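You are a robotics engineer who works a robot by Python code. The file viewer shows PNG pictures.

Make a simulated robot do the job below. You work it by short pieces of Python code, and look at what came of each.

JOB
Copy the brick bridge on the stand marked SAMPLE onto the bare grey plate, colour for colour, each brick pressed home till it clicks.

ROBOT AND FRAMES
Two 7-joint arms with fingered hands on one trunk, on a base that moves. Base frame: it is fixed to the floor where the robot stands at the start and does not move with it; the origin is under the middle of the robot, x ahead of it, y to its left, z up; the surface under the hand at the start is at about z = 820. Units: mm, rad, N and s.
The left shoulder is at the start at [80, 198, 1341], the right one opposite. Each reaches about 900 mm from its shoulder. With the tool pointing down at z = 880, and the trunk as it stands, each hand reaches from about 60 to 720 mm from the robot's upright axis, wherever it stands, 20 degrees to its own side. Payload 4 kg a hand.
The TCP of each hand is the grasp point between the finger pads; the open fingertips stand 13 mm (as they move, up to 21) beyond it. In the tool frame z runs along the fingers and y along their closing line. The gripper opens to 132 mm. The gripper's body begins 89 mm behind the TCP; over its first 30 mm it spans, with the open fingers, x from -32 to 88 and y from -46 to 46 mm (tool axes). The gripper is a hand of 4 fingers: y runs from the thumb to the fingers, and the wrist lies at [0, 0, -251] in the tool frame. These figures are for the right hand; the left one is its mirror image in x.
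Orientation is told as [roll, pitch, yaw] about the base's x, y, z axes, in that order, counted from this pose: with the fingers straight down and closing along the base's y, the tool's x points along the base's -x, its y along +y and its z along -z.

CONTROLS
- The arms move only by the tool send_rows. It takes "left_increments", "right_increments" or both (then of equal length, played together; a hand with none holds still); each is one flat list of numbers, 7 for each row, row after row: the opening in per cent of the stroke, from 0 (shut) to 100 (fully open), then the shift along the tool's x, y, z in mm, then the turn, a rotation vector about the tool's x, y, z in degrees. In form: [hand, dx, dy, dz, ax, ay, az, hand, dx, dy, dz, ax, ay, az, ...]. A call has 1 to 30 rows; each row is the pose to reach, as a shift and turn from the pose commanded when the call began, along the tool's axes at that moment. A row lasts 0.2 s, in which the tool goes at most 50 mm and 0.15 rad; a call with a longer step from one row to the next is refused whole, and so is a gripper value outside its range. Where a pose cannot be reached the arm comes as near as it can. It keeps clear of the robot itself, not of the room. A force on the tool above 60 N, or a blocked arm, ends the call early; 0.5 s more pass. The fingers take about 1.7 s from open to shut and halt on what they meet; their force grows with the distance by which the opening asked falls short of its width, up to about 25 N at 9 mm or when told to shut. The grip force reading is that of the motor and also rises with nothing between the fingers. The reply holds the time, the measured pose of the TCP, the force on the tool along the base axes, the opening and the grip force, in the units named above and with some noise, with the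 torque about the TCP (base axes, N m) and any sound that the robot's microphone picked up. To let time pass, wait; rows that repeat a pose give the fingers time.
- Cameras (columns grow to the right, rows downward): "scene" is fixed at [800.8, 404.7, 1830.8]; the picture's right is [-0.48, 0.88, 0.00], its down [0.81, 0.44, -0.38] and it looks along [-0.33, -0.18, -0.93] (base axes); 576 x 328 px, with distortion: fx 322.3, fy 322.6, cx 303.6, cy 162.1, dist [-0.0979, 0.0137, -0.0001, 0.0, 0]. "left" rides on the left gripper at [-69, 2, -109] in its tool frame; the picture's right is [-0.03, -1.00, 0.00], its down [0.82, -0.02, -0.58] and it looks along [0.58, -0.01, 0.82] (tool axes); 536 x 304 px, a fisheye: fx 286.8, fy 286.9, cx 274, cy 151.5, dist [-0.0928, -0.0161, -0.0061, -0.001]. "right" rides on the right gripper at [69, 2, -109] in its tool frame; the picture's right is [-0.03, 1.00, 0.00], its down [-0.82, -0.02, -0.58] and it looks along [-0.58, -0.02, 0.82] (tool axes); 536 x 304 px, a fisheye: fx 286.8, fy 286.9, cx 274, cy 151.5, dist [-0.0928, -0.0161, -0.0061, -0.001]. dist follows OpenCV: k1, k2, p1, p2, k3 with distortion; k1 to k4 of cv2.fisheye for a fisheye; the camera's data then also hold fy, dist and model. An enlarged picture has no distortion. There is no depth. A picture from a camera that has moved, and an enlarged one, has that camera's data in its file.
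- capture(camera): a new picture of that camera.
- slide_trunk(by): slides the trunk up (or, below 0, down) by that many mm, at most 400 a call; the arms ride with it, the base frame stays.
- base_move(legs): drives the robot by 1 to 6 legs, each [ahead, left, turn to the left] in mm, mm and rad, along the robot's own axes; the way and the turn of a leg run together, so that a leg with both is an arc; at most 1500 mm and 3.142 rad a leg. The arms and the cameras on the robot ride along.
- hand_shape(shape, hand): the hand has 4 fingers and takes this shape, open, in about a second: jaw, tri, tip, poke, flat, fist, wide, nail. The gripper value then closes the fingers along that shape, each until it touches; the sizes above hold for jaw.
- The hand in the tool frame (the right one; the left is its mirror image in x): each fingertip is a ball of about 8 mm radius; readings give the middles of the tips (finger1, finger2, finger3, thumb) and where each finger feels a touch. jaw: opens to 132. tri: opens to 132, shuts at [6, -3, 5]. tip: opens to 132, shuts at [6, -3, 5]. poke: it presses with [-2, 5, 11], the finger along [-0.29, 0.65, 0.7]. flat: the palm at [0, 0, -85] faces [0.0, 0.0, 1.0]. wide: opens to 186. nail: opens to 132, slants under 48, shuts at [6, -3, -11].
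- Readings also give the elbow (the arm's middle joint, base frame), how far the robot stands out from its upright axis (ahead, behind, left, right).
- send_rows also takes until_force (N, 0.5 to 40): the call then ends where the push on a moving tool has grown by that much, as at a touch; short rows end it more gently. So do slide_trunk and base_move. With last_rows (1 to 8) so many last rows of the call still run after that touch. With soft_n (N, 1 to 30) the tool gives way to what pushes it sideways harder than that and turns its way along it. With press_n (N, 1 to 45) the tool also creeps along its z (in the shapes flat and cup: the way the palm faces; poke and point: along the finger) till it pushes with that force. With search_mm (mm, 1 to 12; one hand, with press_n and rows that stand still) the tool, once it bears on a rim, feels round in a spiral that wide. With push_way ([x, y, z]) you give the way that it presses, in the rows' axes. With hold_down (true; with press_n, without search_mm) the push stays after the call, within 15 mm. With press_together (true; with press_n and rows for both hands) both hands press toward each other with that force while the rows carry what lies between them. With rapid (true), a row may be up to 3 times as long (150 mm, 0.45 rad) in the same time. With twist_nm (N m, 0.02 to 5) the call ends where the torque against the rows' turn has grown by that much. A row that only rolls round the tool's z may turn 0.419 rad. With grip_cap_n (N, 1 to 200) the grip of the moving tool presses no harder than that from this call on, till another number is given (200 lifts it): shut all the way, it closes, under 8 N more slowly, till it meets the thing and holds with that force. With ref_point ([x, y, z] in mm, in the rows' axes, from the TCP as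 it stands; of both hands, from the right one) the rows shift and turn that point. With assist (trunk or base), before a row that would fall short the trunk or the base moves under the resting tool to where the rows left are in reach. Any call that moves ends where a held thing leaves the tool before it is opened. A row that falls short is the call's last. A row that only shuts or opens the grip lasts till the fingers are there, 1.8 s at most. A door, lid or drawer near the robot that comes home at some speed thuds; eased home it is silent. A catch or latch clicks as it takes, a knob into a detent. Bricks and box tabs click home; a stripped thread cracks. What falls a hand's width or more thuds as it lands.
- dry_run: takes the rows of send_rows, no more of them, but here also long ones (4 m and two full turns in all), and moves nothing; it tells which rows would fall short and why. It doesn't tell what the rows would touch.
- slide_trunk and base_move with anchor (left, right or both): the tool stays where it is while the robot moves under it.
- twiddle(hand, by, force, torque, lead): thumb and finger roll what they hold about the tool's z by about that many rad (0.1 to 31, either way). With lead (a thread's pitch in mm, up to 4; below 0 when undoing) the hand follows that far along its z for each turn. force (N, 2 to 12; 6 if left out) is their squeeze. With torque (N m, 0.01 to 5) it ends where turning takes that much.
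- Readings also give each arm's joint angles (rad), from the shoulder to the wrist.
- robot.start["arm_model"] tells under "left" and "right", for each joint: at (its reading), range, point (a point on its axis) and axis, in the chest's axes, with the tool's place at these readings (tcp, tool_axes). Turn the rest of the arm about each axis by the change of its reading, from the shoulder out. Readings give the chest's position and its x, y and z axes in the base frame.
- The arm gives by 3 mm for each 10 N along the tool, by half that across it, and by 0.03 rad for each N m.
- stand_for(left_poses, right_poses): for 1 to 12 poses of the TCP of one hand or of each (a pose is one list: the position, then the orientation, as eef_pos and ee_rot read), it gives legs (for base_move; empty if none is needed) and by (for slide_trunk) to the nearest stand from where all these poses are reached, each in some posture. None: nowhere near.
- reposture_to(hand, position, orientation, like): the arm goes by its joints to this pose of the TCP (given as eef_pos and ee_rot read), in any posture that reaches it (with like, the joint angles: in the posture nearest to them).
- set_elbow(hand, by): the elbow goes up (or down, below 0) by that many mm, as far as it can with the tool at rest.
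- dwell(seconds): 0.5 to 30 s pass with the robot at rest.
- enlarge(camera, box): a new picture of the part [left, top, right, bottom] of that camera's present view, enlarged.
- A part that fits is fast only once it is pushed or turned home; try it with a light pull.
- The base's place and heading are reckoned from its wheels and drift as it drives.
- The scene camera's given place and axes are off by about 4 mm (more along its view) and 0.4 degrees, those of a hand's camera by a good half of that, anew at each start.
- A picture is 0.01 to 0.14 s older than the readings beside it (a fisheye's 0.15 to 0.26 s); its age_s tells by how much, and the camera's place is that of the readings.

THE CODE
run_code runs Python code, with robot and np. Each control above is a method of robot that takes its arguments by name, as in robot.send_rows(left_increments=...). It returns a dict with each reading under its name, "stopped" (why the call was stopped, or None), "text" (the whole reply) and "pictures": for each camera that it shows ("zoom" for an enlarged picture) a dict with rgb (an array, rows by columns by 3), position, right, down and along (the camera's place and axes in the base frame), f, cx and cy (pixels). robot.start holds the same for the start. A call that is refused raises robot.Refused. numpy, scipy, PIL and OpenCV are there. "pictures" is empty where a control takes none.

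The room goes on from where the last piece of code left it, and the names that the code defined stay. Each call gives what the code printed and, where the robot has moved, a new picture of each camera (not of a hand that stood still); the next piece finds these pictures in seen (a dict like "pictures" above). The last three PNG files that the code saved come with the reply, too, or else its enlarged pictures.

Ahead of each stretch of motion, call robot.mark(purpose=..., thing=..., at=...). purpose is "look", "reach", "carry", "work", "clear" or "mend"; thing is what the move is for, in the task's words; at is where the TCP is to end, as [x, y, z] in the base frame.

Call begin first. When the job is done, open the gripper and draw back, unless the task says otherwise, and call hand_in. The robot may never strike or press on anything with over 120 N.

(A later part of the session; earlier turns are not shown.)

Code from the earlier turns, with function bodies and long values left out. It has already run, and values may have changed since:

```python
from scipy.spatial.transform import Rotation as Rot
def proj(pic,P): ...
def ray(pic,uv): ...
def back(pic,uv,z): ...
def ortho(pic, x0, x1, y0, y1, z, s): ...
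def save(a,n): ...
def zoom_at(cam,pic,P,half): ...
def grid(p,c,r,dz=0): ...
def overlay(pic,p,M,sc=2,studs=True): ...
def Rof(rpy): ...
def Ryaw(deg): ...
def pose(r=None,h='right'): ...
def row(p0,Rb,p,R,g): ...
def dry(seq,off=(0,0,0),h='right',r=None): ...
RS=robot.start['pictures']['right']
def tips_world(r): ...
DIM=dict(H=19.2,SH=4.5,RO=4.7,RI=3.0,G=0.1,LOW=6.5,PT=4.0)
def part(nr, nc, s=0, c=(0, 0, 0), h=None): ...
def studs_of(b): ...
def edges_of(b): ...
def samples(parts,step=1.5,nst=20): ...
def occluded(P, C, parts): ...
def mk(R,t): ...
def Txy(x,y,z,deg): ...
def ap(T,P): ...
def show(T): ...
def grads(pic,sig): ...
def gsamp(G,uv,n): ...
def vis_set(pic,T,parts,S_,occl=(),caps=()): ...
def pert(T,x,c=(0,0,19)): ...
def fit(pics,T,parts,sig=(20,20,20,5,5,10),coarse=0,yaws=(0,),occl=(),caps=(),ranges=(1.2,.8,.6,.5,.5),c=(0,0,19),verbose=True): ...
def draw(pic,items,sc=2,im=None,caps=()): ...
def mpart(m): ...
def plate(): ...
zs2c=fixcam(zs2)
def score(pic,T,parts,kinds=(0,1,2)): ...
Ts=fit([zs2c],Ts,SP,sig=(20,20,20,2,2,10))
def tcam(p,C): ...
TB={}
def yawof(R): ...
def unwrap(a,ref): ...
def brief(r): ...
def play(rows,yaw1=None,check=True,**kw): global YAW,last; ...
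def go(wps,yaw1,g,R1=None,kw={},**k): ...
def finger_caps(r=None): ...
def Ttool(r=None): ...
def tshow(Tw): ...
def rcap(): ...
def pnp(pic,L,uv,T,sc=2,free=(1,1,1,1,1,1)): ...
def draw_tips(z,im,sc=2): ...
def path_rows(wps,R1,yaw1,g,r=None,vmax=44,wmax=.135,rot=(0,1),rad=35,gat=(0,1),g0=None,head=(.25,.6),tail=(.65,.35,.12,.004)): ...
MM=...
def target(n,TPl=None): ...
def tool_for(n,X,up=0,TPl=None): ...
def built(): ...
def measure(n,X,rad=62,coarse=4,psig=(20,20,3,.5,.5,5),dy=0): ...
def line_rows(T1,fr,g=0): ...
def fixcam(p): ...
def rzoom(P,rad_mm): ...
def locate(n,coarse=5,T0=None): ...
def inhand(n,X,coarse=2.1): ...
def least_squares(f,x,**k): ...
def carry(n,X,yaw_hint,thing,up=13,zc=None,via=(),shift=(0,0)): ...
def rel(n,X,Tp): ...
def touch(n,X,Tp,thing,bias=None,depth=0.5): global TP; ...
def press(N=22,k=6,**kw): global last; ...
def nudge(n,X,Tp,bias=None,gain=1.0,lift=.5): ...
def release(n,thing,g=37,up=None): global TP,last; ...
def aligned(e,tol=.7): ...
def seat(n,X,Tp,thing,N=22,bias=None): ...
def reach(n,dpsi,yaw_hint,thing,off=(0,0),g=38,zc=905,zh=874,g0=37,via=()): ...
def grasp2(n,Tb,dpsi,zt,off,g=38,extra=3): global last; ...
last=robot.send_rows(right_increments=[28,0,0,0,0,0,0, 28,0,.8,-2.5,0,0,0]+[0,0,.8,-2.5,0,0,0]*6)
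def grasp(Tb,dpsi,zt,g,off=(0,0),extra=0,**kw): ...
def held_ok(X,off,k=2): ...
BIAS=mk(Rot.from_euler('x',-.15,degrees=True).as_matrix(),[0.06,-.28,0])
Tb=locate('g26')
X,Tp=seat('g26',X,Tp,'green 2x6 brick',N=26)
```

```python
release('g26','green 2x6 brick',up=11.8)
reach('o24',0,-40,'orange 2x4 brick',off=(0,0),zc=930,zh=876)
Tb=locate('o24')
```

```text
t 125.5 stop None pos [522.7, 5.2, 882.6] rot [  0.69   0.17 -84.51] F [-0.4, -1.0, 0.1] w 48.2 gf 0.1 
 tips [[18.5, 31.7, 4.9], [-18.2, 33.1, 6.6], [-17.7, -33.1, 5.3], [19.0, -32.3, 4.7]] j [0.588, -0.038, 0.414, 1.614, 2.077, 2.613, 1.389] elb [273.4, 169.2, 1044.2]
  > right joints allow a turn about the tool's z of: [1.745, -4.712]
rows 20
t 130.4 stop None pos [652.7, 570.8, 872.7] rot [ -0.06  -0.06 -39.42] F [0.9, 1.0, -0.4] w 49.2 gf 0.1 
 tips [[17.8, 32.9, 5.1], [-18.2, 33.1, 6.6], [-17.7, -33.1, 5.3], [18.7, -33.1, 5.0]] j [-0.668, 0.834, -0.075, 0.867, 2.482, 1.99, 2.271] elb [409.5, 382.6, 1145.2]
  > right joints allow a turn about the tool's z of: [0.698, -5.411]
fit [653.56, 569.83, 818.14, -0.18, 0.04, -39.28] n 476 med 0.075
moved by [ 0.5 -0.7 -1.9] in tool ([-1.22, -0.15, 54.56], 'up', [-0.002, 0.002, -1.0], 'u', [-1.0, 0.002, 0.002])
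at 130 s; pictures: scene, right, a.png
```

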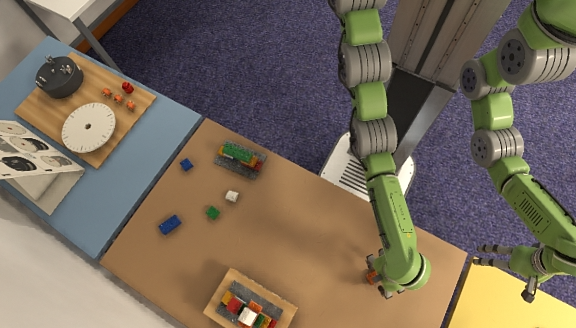

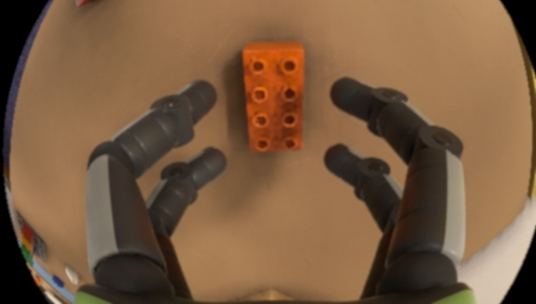

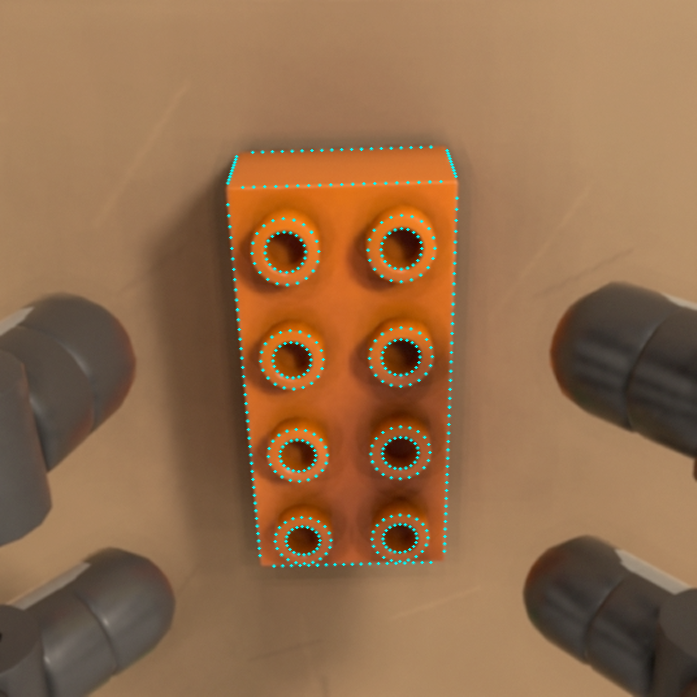

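```python
BIAS_V=BIAS.copy(); BIAS=Txy(.2,.05,0,0)
Tb[2,3]=818.5
X=grasp(Tb,0,20.5,38,off=(.5,0),extra=1); X=inhand('o24',X)
if held_ok(X,0):
    carry('o24',X,5,'orange 2x4 brick',zc=948); X,Tp=measure('o24',X,rad=75,coarse=5)
```

```text
t 133.2 stop None pos [654.2, 569.3, 839.9] rot [ -0.06  -0.06 -39.42] F [0.2, -0.4, 0.5] w 26.2 gf 25.1 
 tips [[18.0, 22.3, 4.1], [-17.6, 20.0, 5.2], [-18.2, -21.3, 4.1], [18.3, -18.9, 5.1]] j [-0.661, 0.887, -0.136, 0.75, 2.571, 1.812, 2.354] elb [416.3, 381.4, 1149.4]
  > right_mean force: [-0.19, 0.03, 0.32]
  > right_touch: [[18.6, 17.3, 4.1], [-18.0, 16.0, 5.0], [-19.1, -16.2, 4.3], [18.7, -14.1, 4.9]]
  > right joints allow a turn about the tool's z of: [0.524, -5.411]
fit [652.46, 570.9, 819.32, -0.19, 0.13, -42.3] n 428 med 0.051
in hand ([2.38, 0.16, 20.57], 'up', [-0.003, 0.002, -1.0], 'u', [-0.999, -0.05, 0.003])
rows 21
t 138.6 stop None pos [522.3, 19.2, 917.5] rot [ 0.29 -0.4   7.73] F [-0.3, -0.5, -0.7] w 26.1 gf 25.2 
 tips [[18.0, 22.3, 4.1], [-17.6, 20.0, 5.2], [-18.2, -21.3, 4.1], [19.5, -18.3, 5.1]] j [0.555, -0.298, 0.942, 1.332, 2.084, 2.602, -0.18] elb [270.2, 173.1, 1080.7]
  > right_touch: [[19.5, 17.0, 4.7], [-18.9, 16.6, 5.3], [-18.9, -16.0, 4.4], [19.3, -14.0, 4.9]]
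  > right joints allow a turn about the tool's z of: [3.316, -3.142]
fit [520.34, 19.28, 897.42, -0.22, -0.3, 4.94] n 428 med 0.051
fit [523.96, 4.36, 826.0, -0.31, 0.32, 4.95] n 3173 med 0.098
in hand ([2.08, 0.24, 20.06], 'up', [-0.002, 0.009, -1.0], 'u', [-0.999, -0.049, 0.001])
brick in target frame [-2.72, -1.21, 13.89, 0.09, -0.62, -0.01]
at 139 s; pictures: scene, right, h.png, a.png
```

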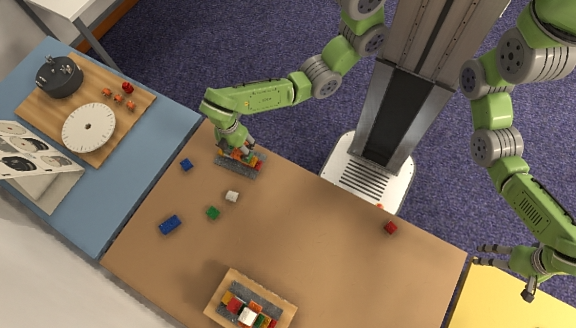

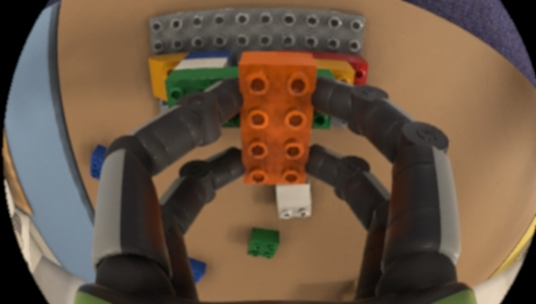

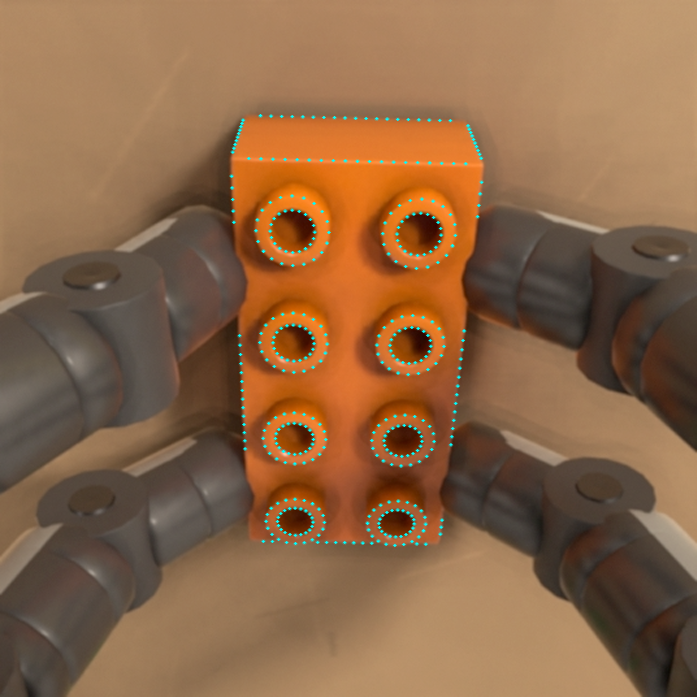

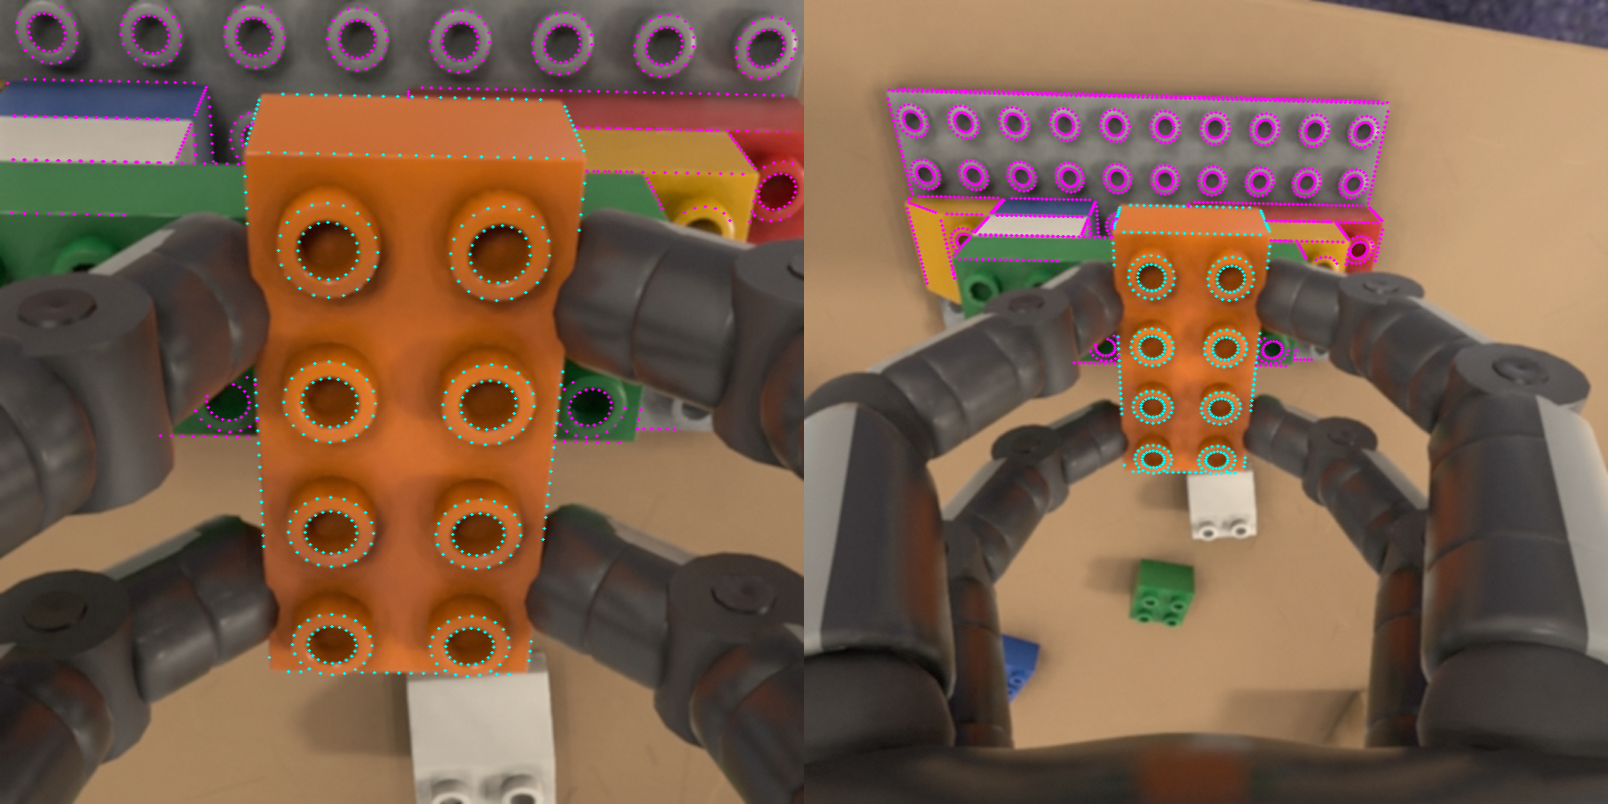

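```python
X,Tp=seat('o24',X,Tp,'orange 2x4 brick',N=22)
```

```text
t 140.3 stop stopped in row 6 (right hand): the force on the tool changed by as much as was asked; the commanded pose now lies on the row's line, as far along as the tool got pos [525.0, 20.9, 907.4] rot [0.11 0.29 7.68] F [-0.7, 0.4, 0.3] w 26.2 gf 24.4 
 tips [[18.0, 22.3, 4.1], [-17.6, 20.0, 5.2], [-18.2, -21.3, 4.1], [19.5, -18.3, 5.1]] j [0.543, -0.271, 0.897, 1.33, 2.103, 2.567, -0.143] elb [272.8, 170.7, 1078.7]
  > right_touch: [[18.4, 17.0, 3.9], [-18.3, 16.0, 4.9], [-19.0, -15.7, 4.8], [19.1, -13.8, 5.4]]
  > right joints allow a turn about the tool's z of: [3.316, -3.142]
  > stopped in row 6 (right hand): the force on the tool changed by as much as was asked; the commanded pose now lies on the row's line, as far along as the tool got
fit [522.84, 20.91, 887.31, -0.47, 0.36, 4.88] n 429 med 0.050
fit [522.61, 5.11, 825.66, -0.31, 0.47, 4.91] n 3127 med 0.075
in hand ([2.04, 0.26, 20.1], 'up', [-0.002, 0.01, -1.0], 'u', [-0.999, -0.049, 0.001])
brick in target frame [1.07, -0.61, 4.14, -0.17, -0.11, -0.02]
nudge [-0.92  0.5  -4.14]
t 142.1 stop stopped in row 6 (right hand): the force on the tool changed by as much as was asked; the commanded pose now lies on the row's line, as far along as the tool got pos [524.8, 21.7, 907.1] rot [0.11 0.23 7.68] F [0.1, 0.0, 1.7] w 26.6 gf 24.9 
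 tips [[18.0, 22.3, 4.1], [-17.6, 20.0, 5.2], [-18.2, -21.3, 4.1], [19.5, -18.3, 5.1]] j [0.541, -0.278, 0.897, 1.337, 2.103, 2.567, -0.14] elb [269.8, 172.1, 1077.0]
  > right_touch: [[18.8, 17.2, 4.5], [-17.8, 16.4, 5.2], [-19.3, -15.9, 4.2], [19.2, -13.2, 5.6]]
  > right joints allow a turn about the tool's z of: [3.316, -3.142]
  > stopped in row 6 (right hand): the force on the tool changed by as much as was asked; the commanded pose now lies on the row's line, as far along as the tool got
fit [522.68, 21.64, 887.15, -0.54, 0.1, 4.78] n 429 med 0.051
fit [524.34, 4.38, 825.41, -0.27, 0.49, 4.83] n 3103 med 0.075
in hand ([2.03, 0.18, 19.96], 'up', [0.002, 0.011, -1.0], 'u', [-0.999, -0.051, -0.002])
brick in target frame [-0.73, 1.05, 4.22, -0.27, -0.39, -0.05]
no click yet
at 142 s; pictures: scene, right, a.png
```

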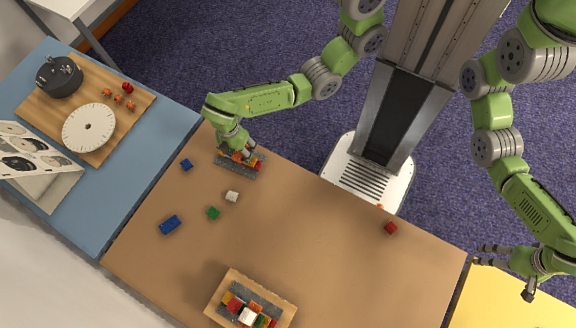

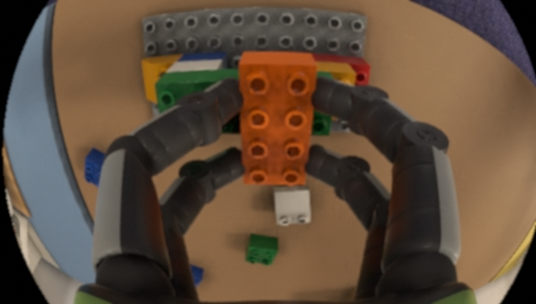

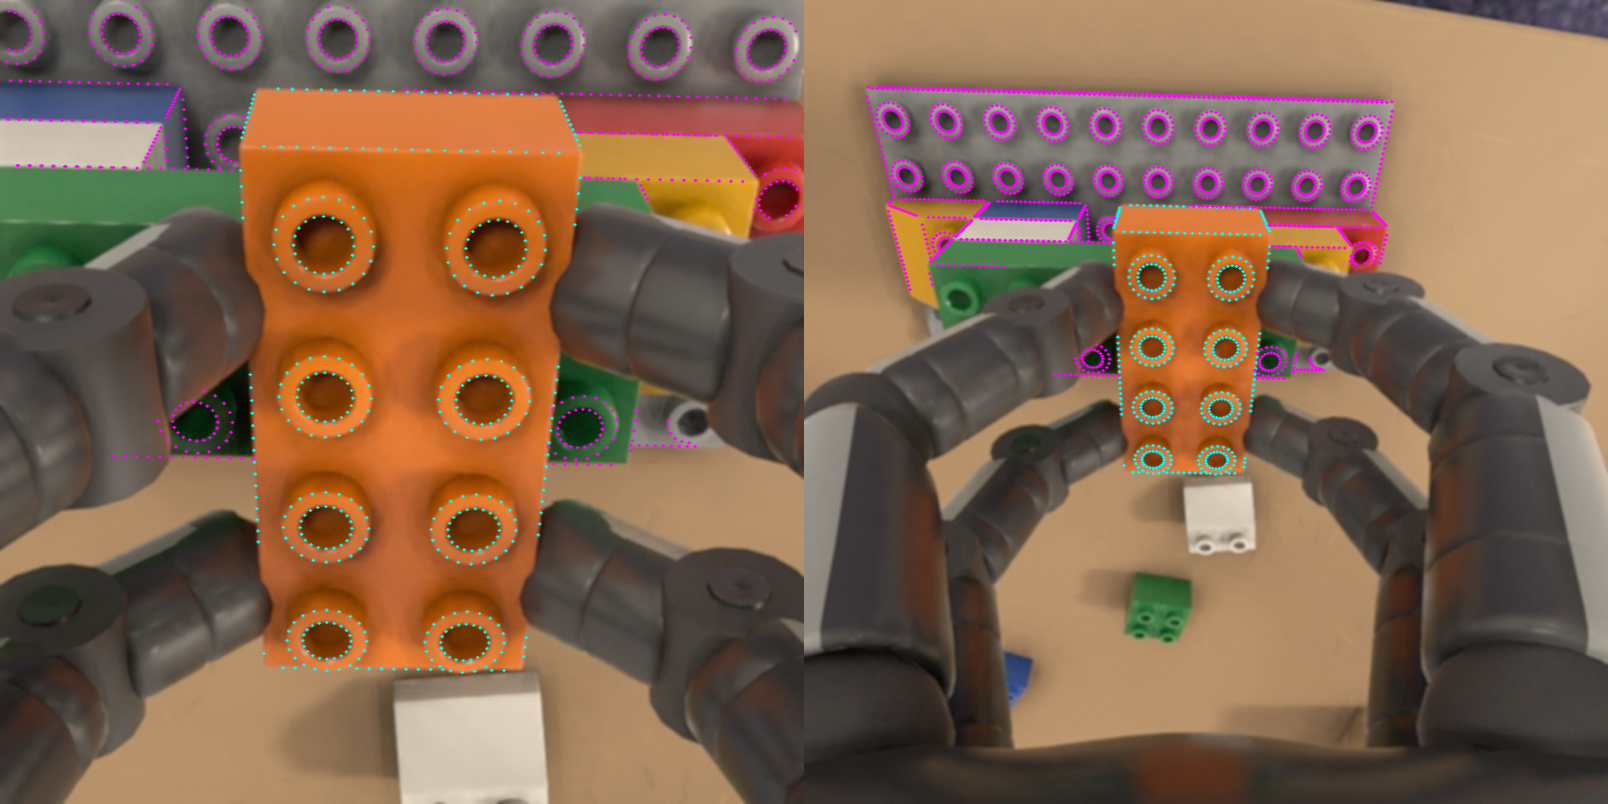

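```python
nudge('o24',X,Tp,gain=.6,lift=.3); X,Tp=measure('o24',X,coarse=2.1); e=rel('o24',X,Tp)
if aligned(e):
    ok=press(22); X,Tp=measure('o24',X,coarse=2.1)
```

```text
nudge [ 0.67 -0.62 -4.24]
t 143.6 stop stopped in row 5 (right hand): the force on the tool changed by as much as was asked; the commanded pose now lies on the row's line, as far along as the tool got pos [524.9, 20.4, 906.3] rot [0.46 0.92 7.68] F [-0.6, 0.9, -0.3] w 26.4 gf 24.7 
 tips [[18.0, 22.3, 4.1], [-17.6, 20.0, 5.2], [-18.2, -21.3, 4.1], [18.1, -19.1, 5.4]] j [0.539, -0.267, 0.902, 1.314, 2.089, 2.58, -0.15] elb [272.7, 170.6, 1079.3]
  > right_touch: [[19.8, 16.5, 3.3], [-17.9, 15.2, 4.4], [-19.2, -15.8, 3.8], [17.7, -15.0, 5.0]]
  > right joints allow a turn about the tool's z of: [3.316, -3.142]
  > stopped in row 5 (right hand): the force on the tool changed by as much as was asked; the commanded pose now lies on the row's line, as far along as the tool got
fit [522.62, 20.31, 886.32, 0.06, 1.08, 5.22] n 430 med 0.051
fit [523.85, 4.18, 825.66, -0.22, 0.47, 5.1] n 3072 med 0.075
in hand ([1.95, 0.05, 20.02], 'up', [-0.003, 0.006, -1.0], 'u', [-0.999, -0.043, 0.002])
brick in target frame [-0.28, -0.06, 3.12, 0.28, 0.61, 0.12]
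t 145.1 stop None pos [526.0, 19.5, 901.6] rot [-0.06  0.4   7.51] F [-3.8, -0.5, 20.6] w 27.0 gf 25.1 
 tips [[18.0, 22.3, 4.1], [-17.9, 20.2, 3.9], [-17.5, -21.0, 4.1], [19.8, -18.8, 4.5]] j [0.541, -0.251, 0.862, 1.332, 2.122, 2.539, -0.119] elb [272.2, 168.8, 1075.9]
  > right_mean force: [-3.03, 0.48, 15.3]
  > right_touch: [[18.6, 17.0, 3.9], [-18.3, 15.6, 4.5], [-18.4, -16.2, 3.9], [18.4, -13.7, 3.5]]
  > right joints allow a turn about the tool's z of: [3.316, -3.142]
  > heard: click
fit [523.84, 19.58, 882.59, -0.13, -0.05, 5.05] n 430 med 0.073
fit [524.9, 3.33, 825.15, -0.26, 0.4, 4.98] n 3048 med 0.075
in hand ([2.0, 0.38, 19.03], 'up', [0.008, 0.001, -1.0], 'u', [-0.999, -0.043, -0.008])
brick in target frame [-0.05, 0.02, -0.09, 0.13, -0.45, 0.07]
at 145 s; pictures: scene, right, a.png
```

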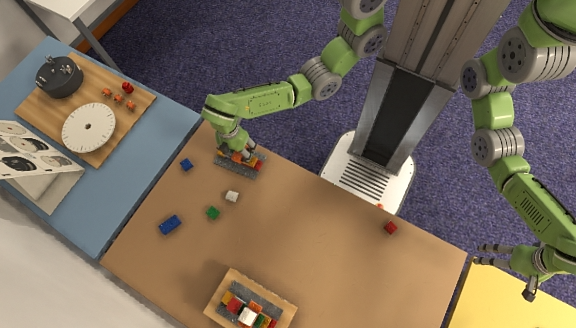

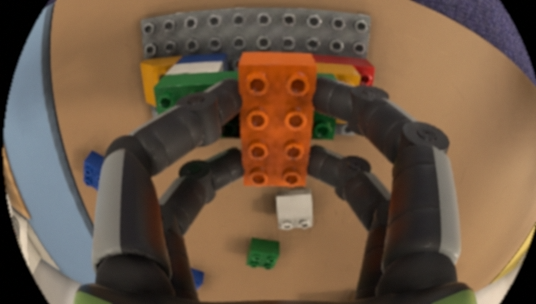

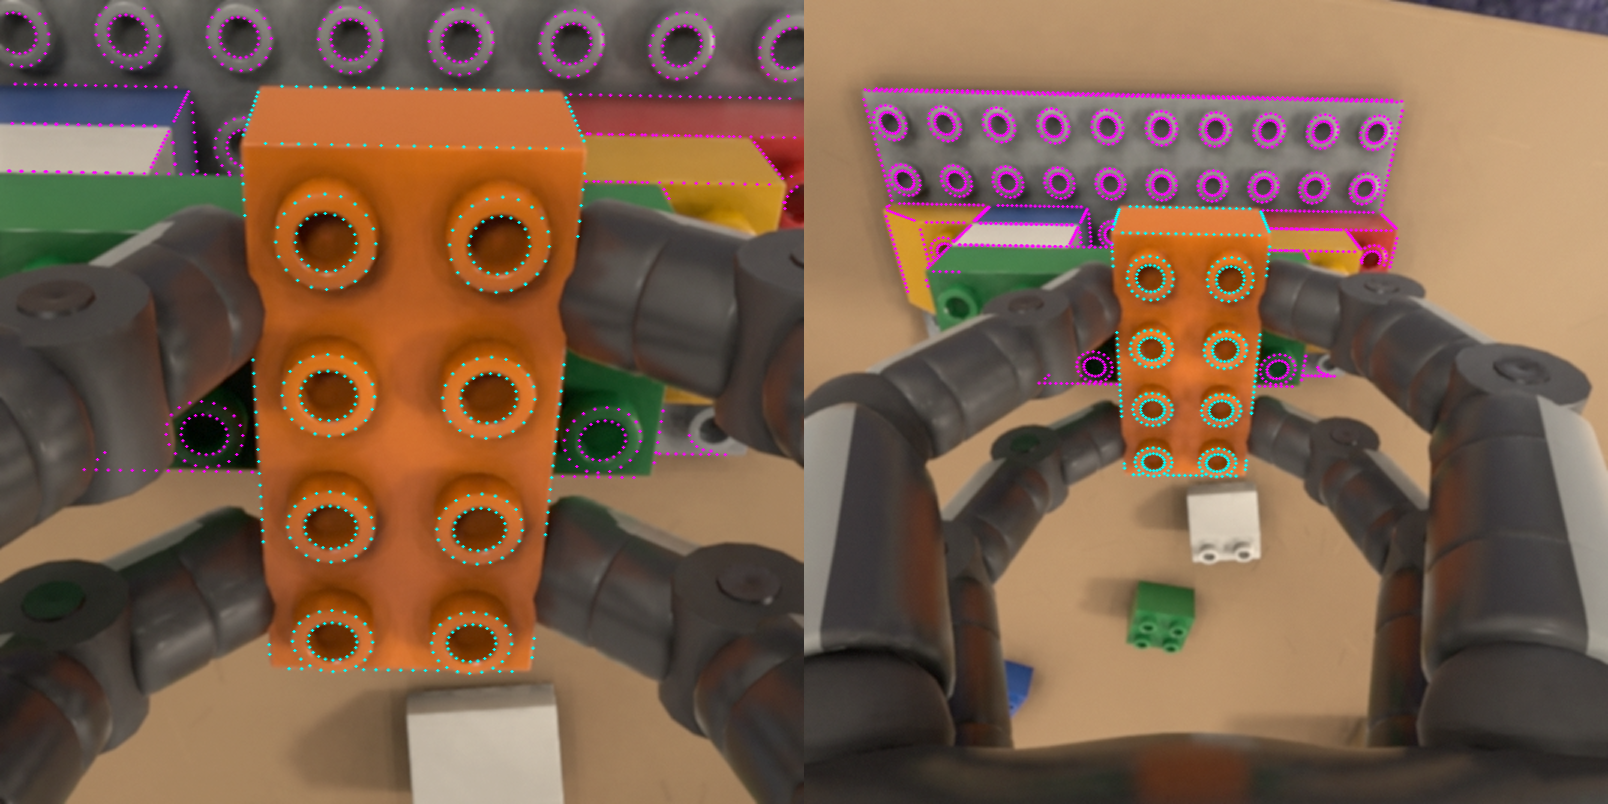

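```python
t=dry([((524,20,950),7),((497,535,930),-21),((497,535,840),-21),((497,535,900),-18),((510,250,950),40),((528,-44,950),95),((528,-44,900),95),((528,-44,950),95),((620,-135,900),67),((620,-135,840),67),((620,-135,960),60),((540,20,965),5),((540,20,921),5)],r=last); print(t)
if t.startswith('every'):
    release('o24','orange 2x4 brick',up=10.5)
    reach('rslope',90,-21,'red slope brick',off=(-15,0),zc=950,zh=876)
    Tb=locate('rslope')
```

```text
every row is in reach
t 146.9 stop None pos [524.6, 19.9, 900.2] rot [0.34 0.86 7.79] F [-0.6, -0.2, 0.0] w 51.3 gf 0.1 
 tips [[17.7, 33.0, 5.0], [-18.0, 31.2, 4.8], [-17.9, -31.9, 4.7], [18.9, -33.5, 4.9]] j [0.541, -0.258, 0.878, 1.321, 2.107, 2.559, -0.134] elb [272.7, 171.8, 1073.6]
  > right joints allow a turn about the tool's z of: [3.316, -3.142]
rows 19
t 151.5 stop None pos [486.2, 555.1, 879.0] rot [  0.29   0.17 -20.86] F [-0.1, 0.2, 0.0] w 51.3 gf 0.1 
 tips [[17.7, 33.0, 5.0], [-17.1, 32.7, 5.5], [-17.9, -31.9, 4.7], [18.9, -33.5, 4.9]] j [-0.869, 0.248, 0.183, 1.51, 2.152, 2.512, 1.812] elb [293.0, 327.5, 1054.7]
  > right joints allow a turn about the tool's z of: [1.047, -5.236]
fit [502.39, 547.98, 817.82, -0.09, -0.05, -109.99] n 198 med 0.100
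moved by [ 1.6 -0.8 -2.2] in tool ([-17.85, -1.19, 61.12], 'up', [0.001, 0.006, -1.0], 'u', [-0.015, -1.0, -0.006])
at 152 s; pictures: scene, right, a.png
```

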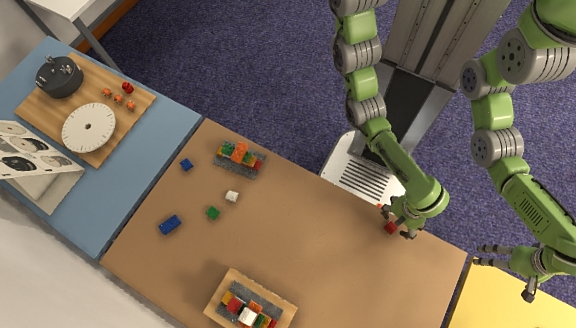

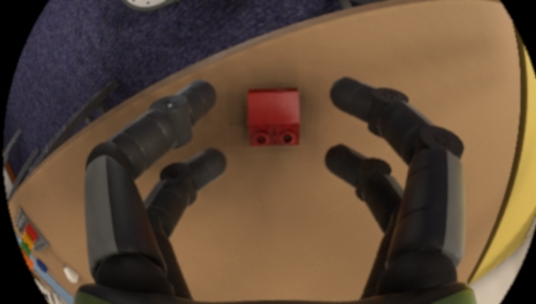

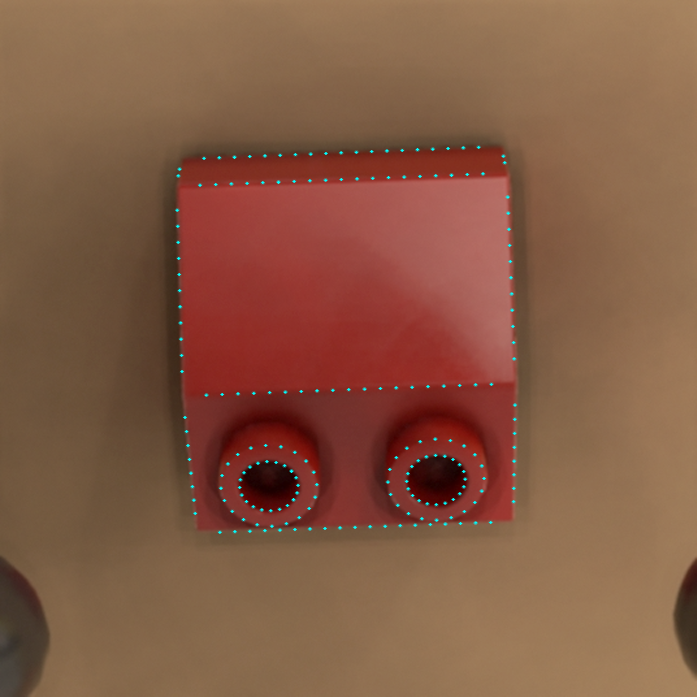

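```python
Tb[:3,3]=back(fixcam(RS),proj(fixcam(RS),ap(Tb,[0,0,14])),818.8+14)[0]-[0,0,14]
X=grasp(Tb,90,20,38,off=(-15.3,0),extra=4); X=inhand('rslope',X)
```

```text
t 158.8 stop None pos [489.4, 552.8, 839.4] rot [ -0.23  -0.23 -20.05] F [0.5, 0.4, 0.8] w 6.5 gf 24.9 
 tips [[17.7, 5.8, 4.6], [-18.0, 18.6, 4.2], [-18.5, -23.2, 4.1], [17.6, -3.2, 3.6]] j [-0.867, 0.272, 0.093, 1.461, 2.29, 2.309, 1.941] elb [290.6, 321.0, 1048.8]
  > right_mean force: [0.3, -0.11, -0.2]
  > right_touch: [-, [-18.1, 13.9, 3.5], [-17.7, -18.6, 4.0], -]
  > right joints allow a turn about the tool's z of: [1.047, -5.061]
fit [501.42, 545.73, 820.61, -0.43, -0.4, -111.16] n 129 med 0.076
in hand ([-13.64, -2.45, 18.85], 'up', [-0.012, 0.003, -1.0], 'u', [0.019, -1.0, -0.003])
at 159 s; pictures: scene, right, h.png
```

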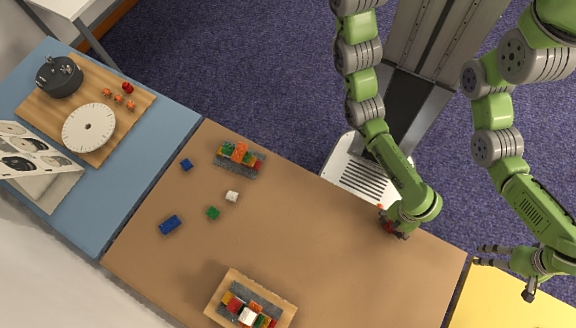

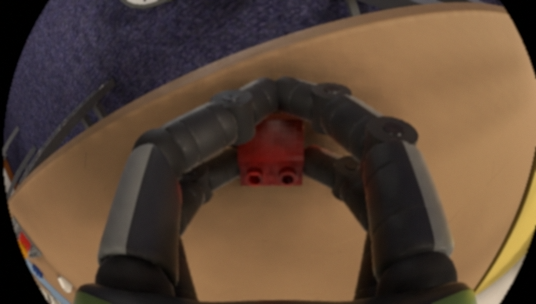

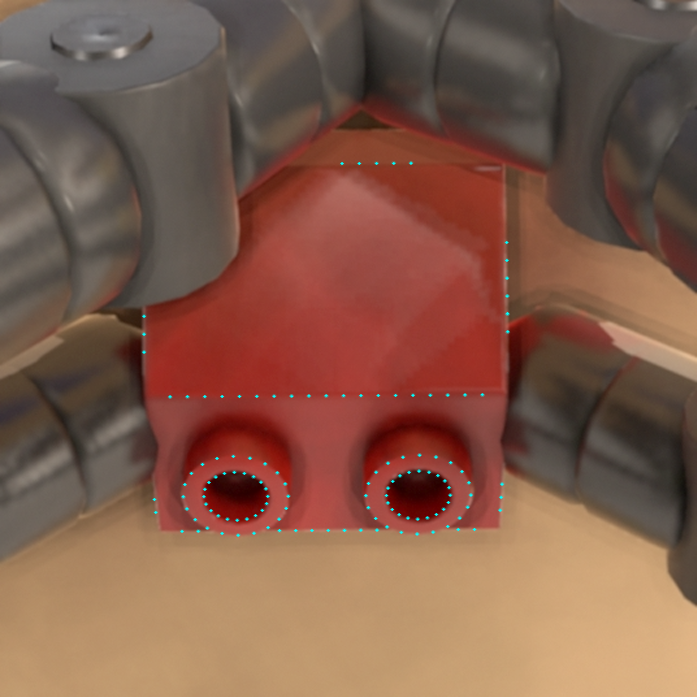

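```python
def score_low(low):
    DIM['LOW']=low; out=[]
    for pic,T in ((zs2c,Ts),):
        G=grads(pic,1.0); 
        b=mpart(MM['wslope']); a=15.8
        segs=[((-a,15.8,low),(a,15.8,low)),((-a,15.8,low),(-a,0,19.2)),((a,15.8,low),(a,0,19.2))]
        for p,q in segs:
            t=np.linspace(.1,.9,20)[:,None]; P=b['c']+np.array(p)*(1-t)+np.array(q)*t; uv=proj(pic,ap(T,P)); d=uv[-1]-uv[0]; d/=np.linalg.norm(d)
            out.append(round(float(gsamp(G,uv,np.tile([-d[1],d[0]],(20,1))).mean()),3))
    return out
for low in (5,5.5,5.8,6.1,6.4,6.7,7): print(low,score_low(low))
DIM['LOW']=6.2
X=inhand('rslope',X,coarse=.7)
BIAS=Txy(-.03,.1,0,0)
carry('rslope',X,95,'red slope brick',zc=955,shift=(0,-2)); X,Tp=measure('rslope',X,rad=75,coarse=5)
```

```text
5 [0.019, 0.536, 0.286]
5.5 [0.021, 0.735, 0.412]
5.8 [0.022, 0.872, 0.511]
6.1 [0.024, 1.003, 0.618]
6.4 [0.026, 1.087, 0.712]
6.7 [0.025, 1.087, 0.765]
7 [0.025, 1.002, 0.759]
fit [501.1, 545.82, 820.99, -0.54, -0.58, -111.27] n 129 med 0.076
in hand ([-13.31, -2.47, 18.47], 'up', [-0.014, 0.006, -1.0], 'u', [0.021, -1.0, -0.006])
rows 26
t 168.1 stop None pos [526.5, -42.1, 913.6] rot [ 0.29 -0.92 96.31] F [-0.6, -0.3, -0.2] w 6.5 gf 25.2 
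 tips [[17.7, 5.8, 4.6], [-18.0, 18.6, 4.2], [-18.4, -21.6, 3.2], [17.6, -3.2, 3.6]] j [0.677, -0.265, 1.22, 0.853, 2.313, 2.299, -1.623] elb [288.4, 143.6, 1129.9]
  > right_touch: [-, [-17.7, 14.2, 5.4], [-17.7, -18.7, 4.9], -]
  > right joints allow a turn about the tool's z of: [5.061, -1.571]
fit [527.3, -27.05, 894.54, 1.5, 0.32, 5.77] n 124 med 0.076
fit [524.65, 3.19, 825.65, -0.22, -0.19, 5.61] n 2439 med 0.098
in hand ([-14.56, -2.55, 19.29], 'up', [0.01, -0.0, -1.0], 'u', [0.01, -1.0, 0.0])
brick in target frame [-0.09, 1.38, 11.17, 1.73, 0.51, 0.16]
at 170 s; pictures: scene, right, h.png, a.png
```

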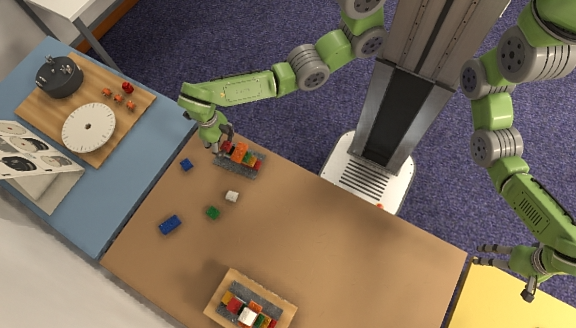

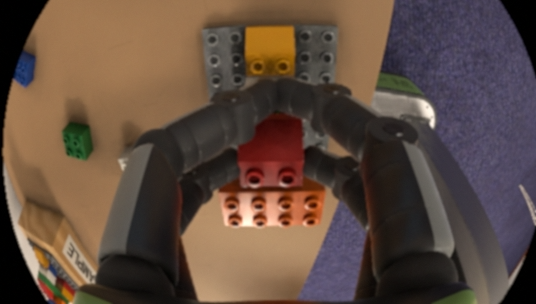

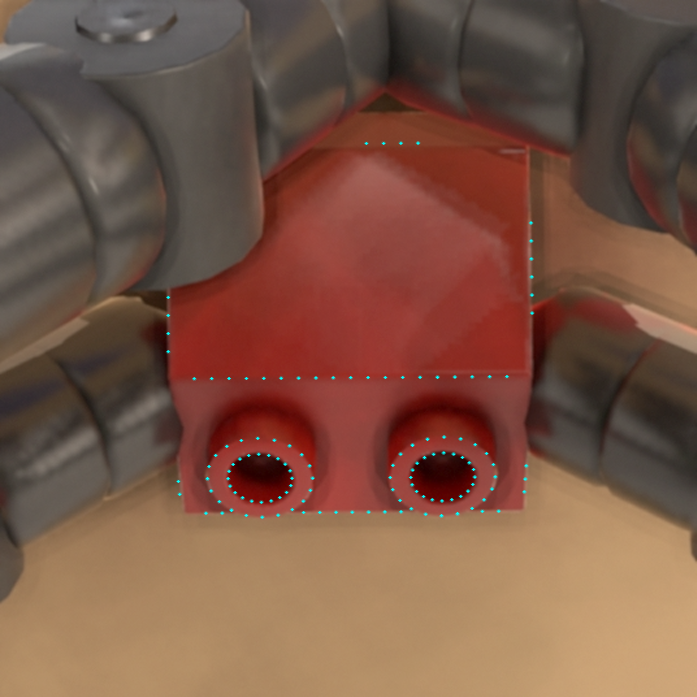

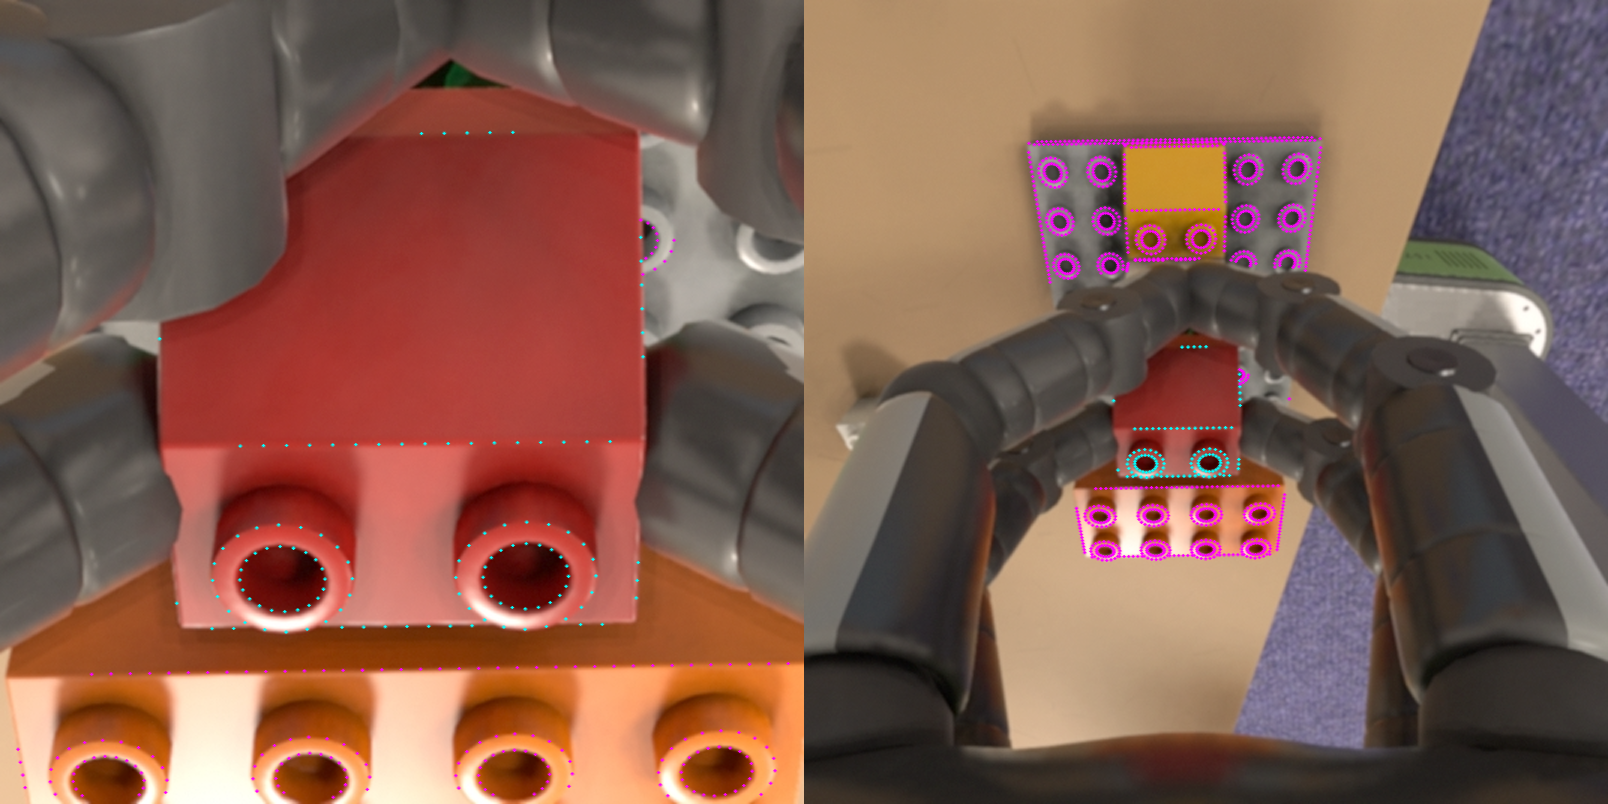

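```python
DIM['LOW']=6.6
_fc=finger_caps
def finger_caps(r=None): return [(c,rad*CAPK) for c,rad in _fc(r)]
CAPK=0.83
X,Tp=measure('rslope',X,rad=75,coarse=1.4)
X,Tp=measure('rslope',X,rad=75,coarse=1.4)
```

```text
fit [527.32, -27.3, 894.77, 1.39, 0.46, 6.05] n 145 med 0.076
fit [524.65, 3.2, 825.68, -0.17, -0.19, 5.61] n 2637 med 0.099
in hand ([-14.32, -2.53, 19.05], 'up', [0.008, -0.003, -1.0], 'u', [0.005, -1.0, 0.003])
brick in target frame [-0.1, 1.18, 11.4, 1.57, 0.65, 0.44]
fit [527.33, -27.29, 894.77, 1.41, 0.43, 6.05] n 145 med 0.079
fit [524.66, 3.2, 825.67, -0.17, -0.2, 5.61] n 2632 med 0.098
in hand ([-14.32, -2.55, 19.05], 'up', [0.009, -0.002, -1.0], 'u', [0.005, -1.0, 0.002])
brick in target frame [-0.08, 1.19, 11.41, 1.58, 0.63, 0.44]
at 176 s; pictures: a.png
```

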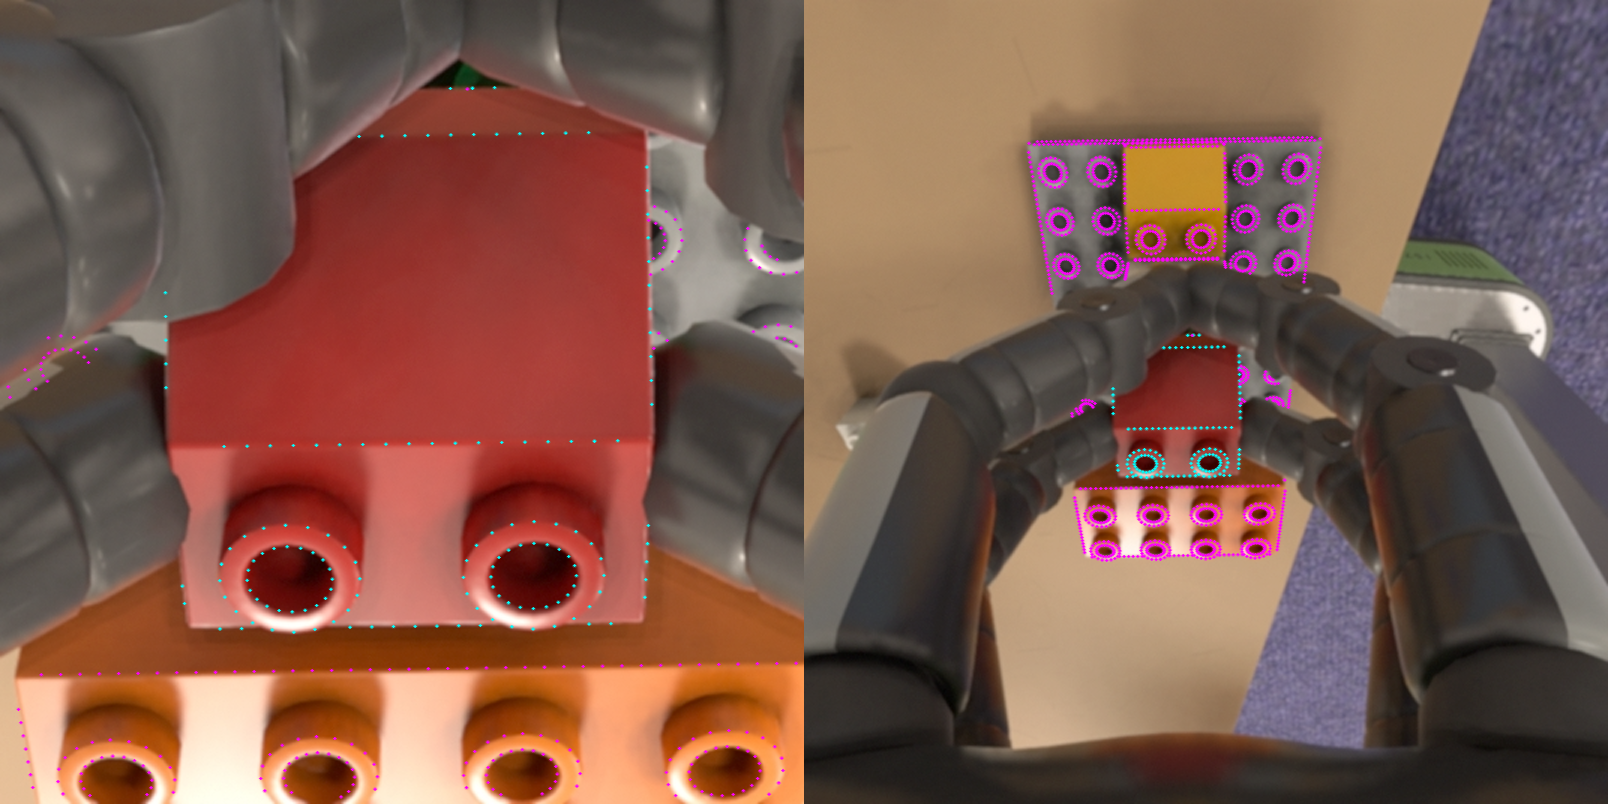

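```python
nudge.__defaults__=(None,.7,.3)
X,Tp=seat('rslope',X,Tp,'red slope brick',N=22)
```

```text
t 178.1 stop stopped in row 7 (right hand): the force on the tool changed by as much as was asked; the commanded pose now lies on the row's line, as far along as the tool got pos [527.2, -44.3, 905.2] rot [-0.34  0.63 95.86] F [0.7, -0.6, -0.6] w 6.6 gf 25.0 
 tips [[17.7, 5.8, 4.6], [-18.0, 18.6, 4.2], [-18.4, -21.6, 3.2], [17.6, -3.2, 3.6]] j [0.672, -0.283, 1.192, 0.895, 2.334, 2.246, -1.58] elb [285.1, 148.3, 1121.6]
  > right_touch: [-, [-17.7, 14.6, 4.1], [-18.1, -17.8, 4.2], -]
  > right joints allow a turn about the tool's z of: [4.887, -1.571]
  > stopped in row 7 (right hand): the force on the tool changed by as much as was asked; the commanded pose now lies on the row's line, as far along as the tool got
fit [528.32, -30.02, 886.25, -0.17, -0.16, 5.9] n 149 med 0.080
fit [525.51, 1.66, 824.95, -0.12, -0.23, 5.5] n 2456 med 0.098
in hand ([-14.3, -2.46, 18.81], 'up', [0.008, -0.003, -1.0], 'u', [-0.001, -1.0, 0.003])
brick in target frame [0.0, 0.07, 3.64, -0.04, 0.07, 0.39]
t 182.8 stop None pos [528.6, -43.2, 898.9] rot [-0.86  0.63 95.8 ] F [-2.8, -0.2, 20.2] w 7.5 gf 25.0 
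 tips [[17.7, 5.8, 4.6], [-17.9, 18.5, 2.9], [-17.6, -21.3, 2.8], [17.6, -3.2, 3.6]] j [0.674, -0.264, 1.157, 0.894, 2.358, 2.215, -1.56] elb [286.3, 147.1, 1118.3]
  > right_mean force: [-1.6, 0.34, 13.98]
  > right_touch: [-, [-17.9, 15.3, 2.9], [-18.0, -17.1, 3.2], -]
  > right joints allow a turn about the tool's z of: [4.887, -1.571]
  > heard: click
fit [529.07, -28.9, 882.29, -0.25, -0.5, 5.68] n 156 med 0.073
fit [526.33, 2.45, 824.87, -0.28, -0.31, 5.44] n 2337 med 0.098
in hand ([-14.36, -1.67, 16.48], 'up', [0.007, -0.006, -1.0], 'u', [0.002, -1.0, 0.006])
brick in target frame [0.07, 0.25, -0.33, 0.04, -0.19, 0.24]
CLICK
at 184 s; pictures: scene, right, a.png
```

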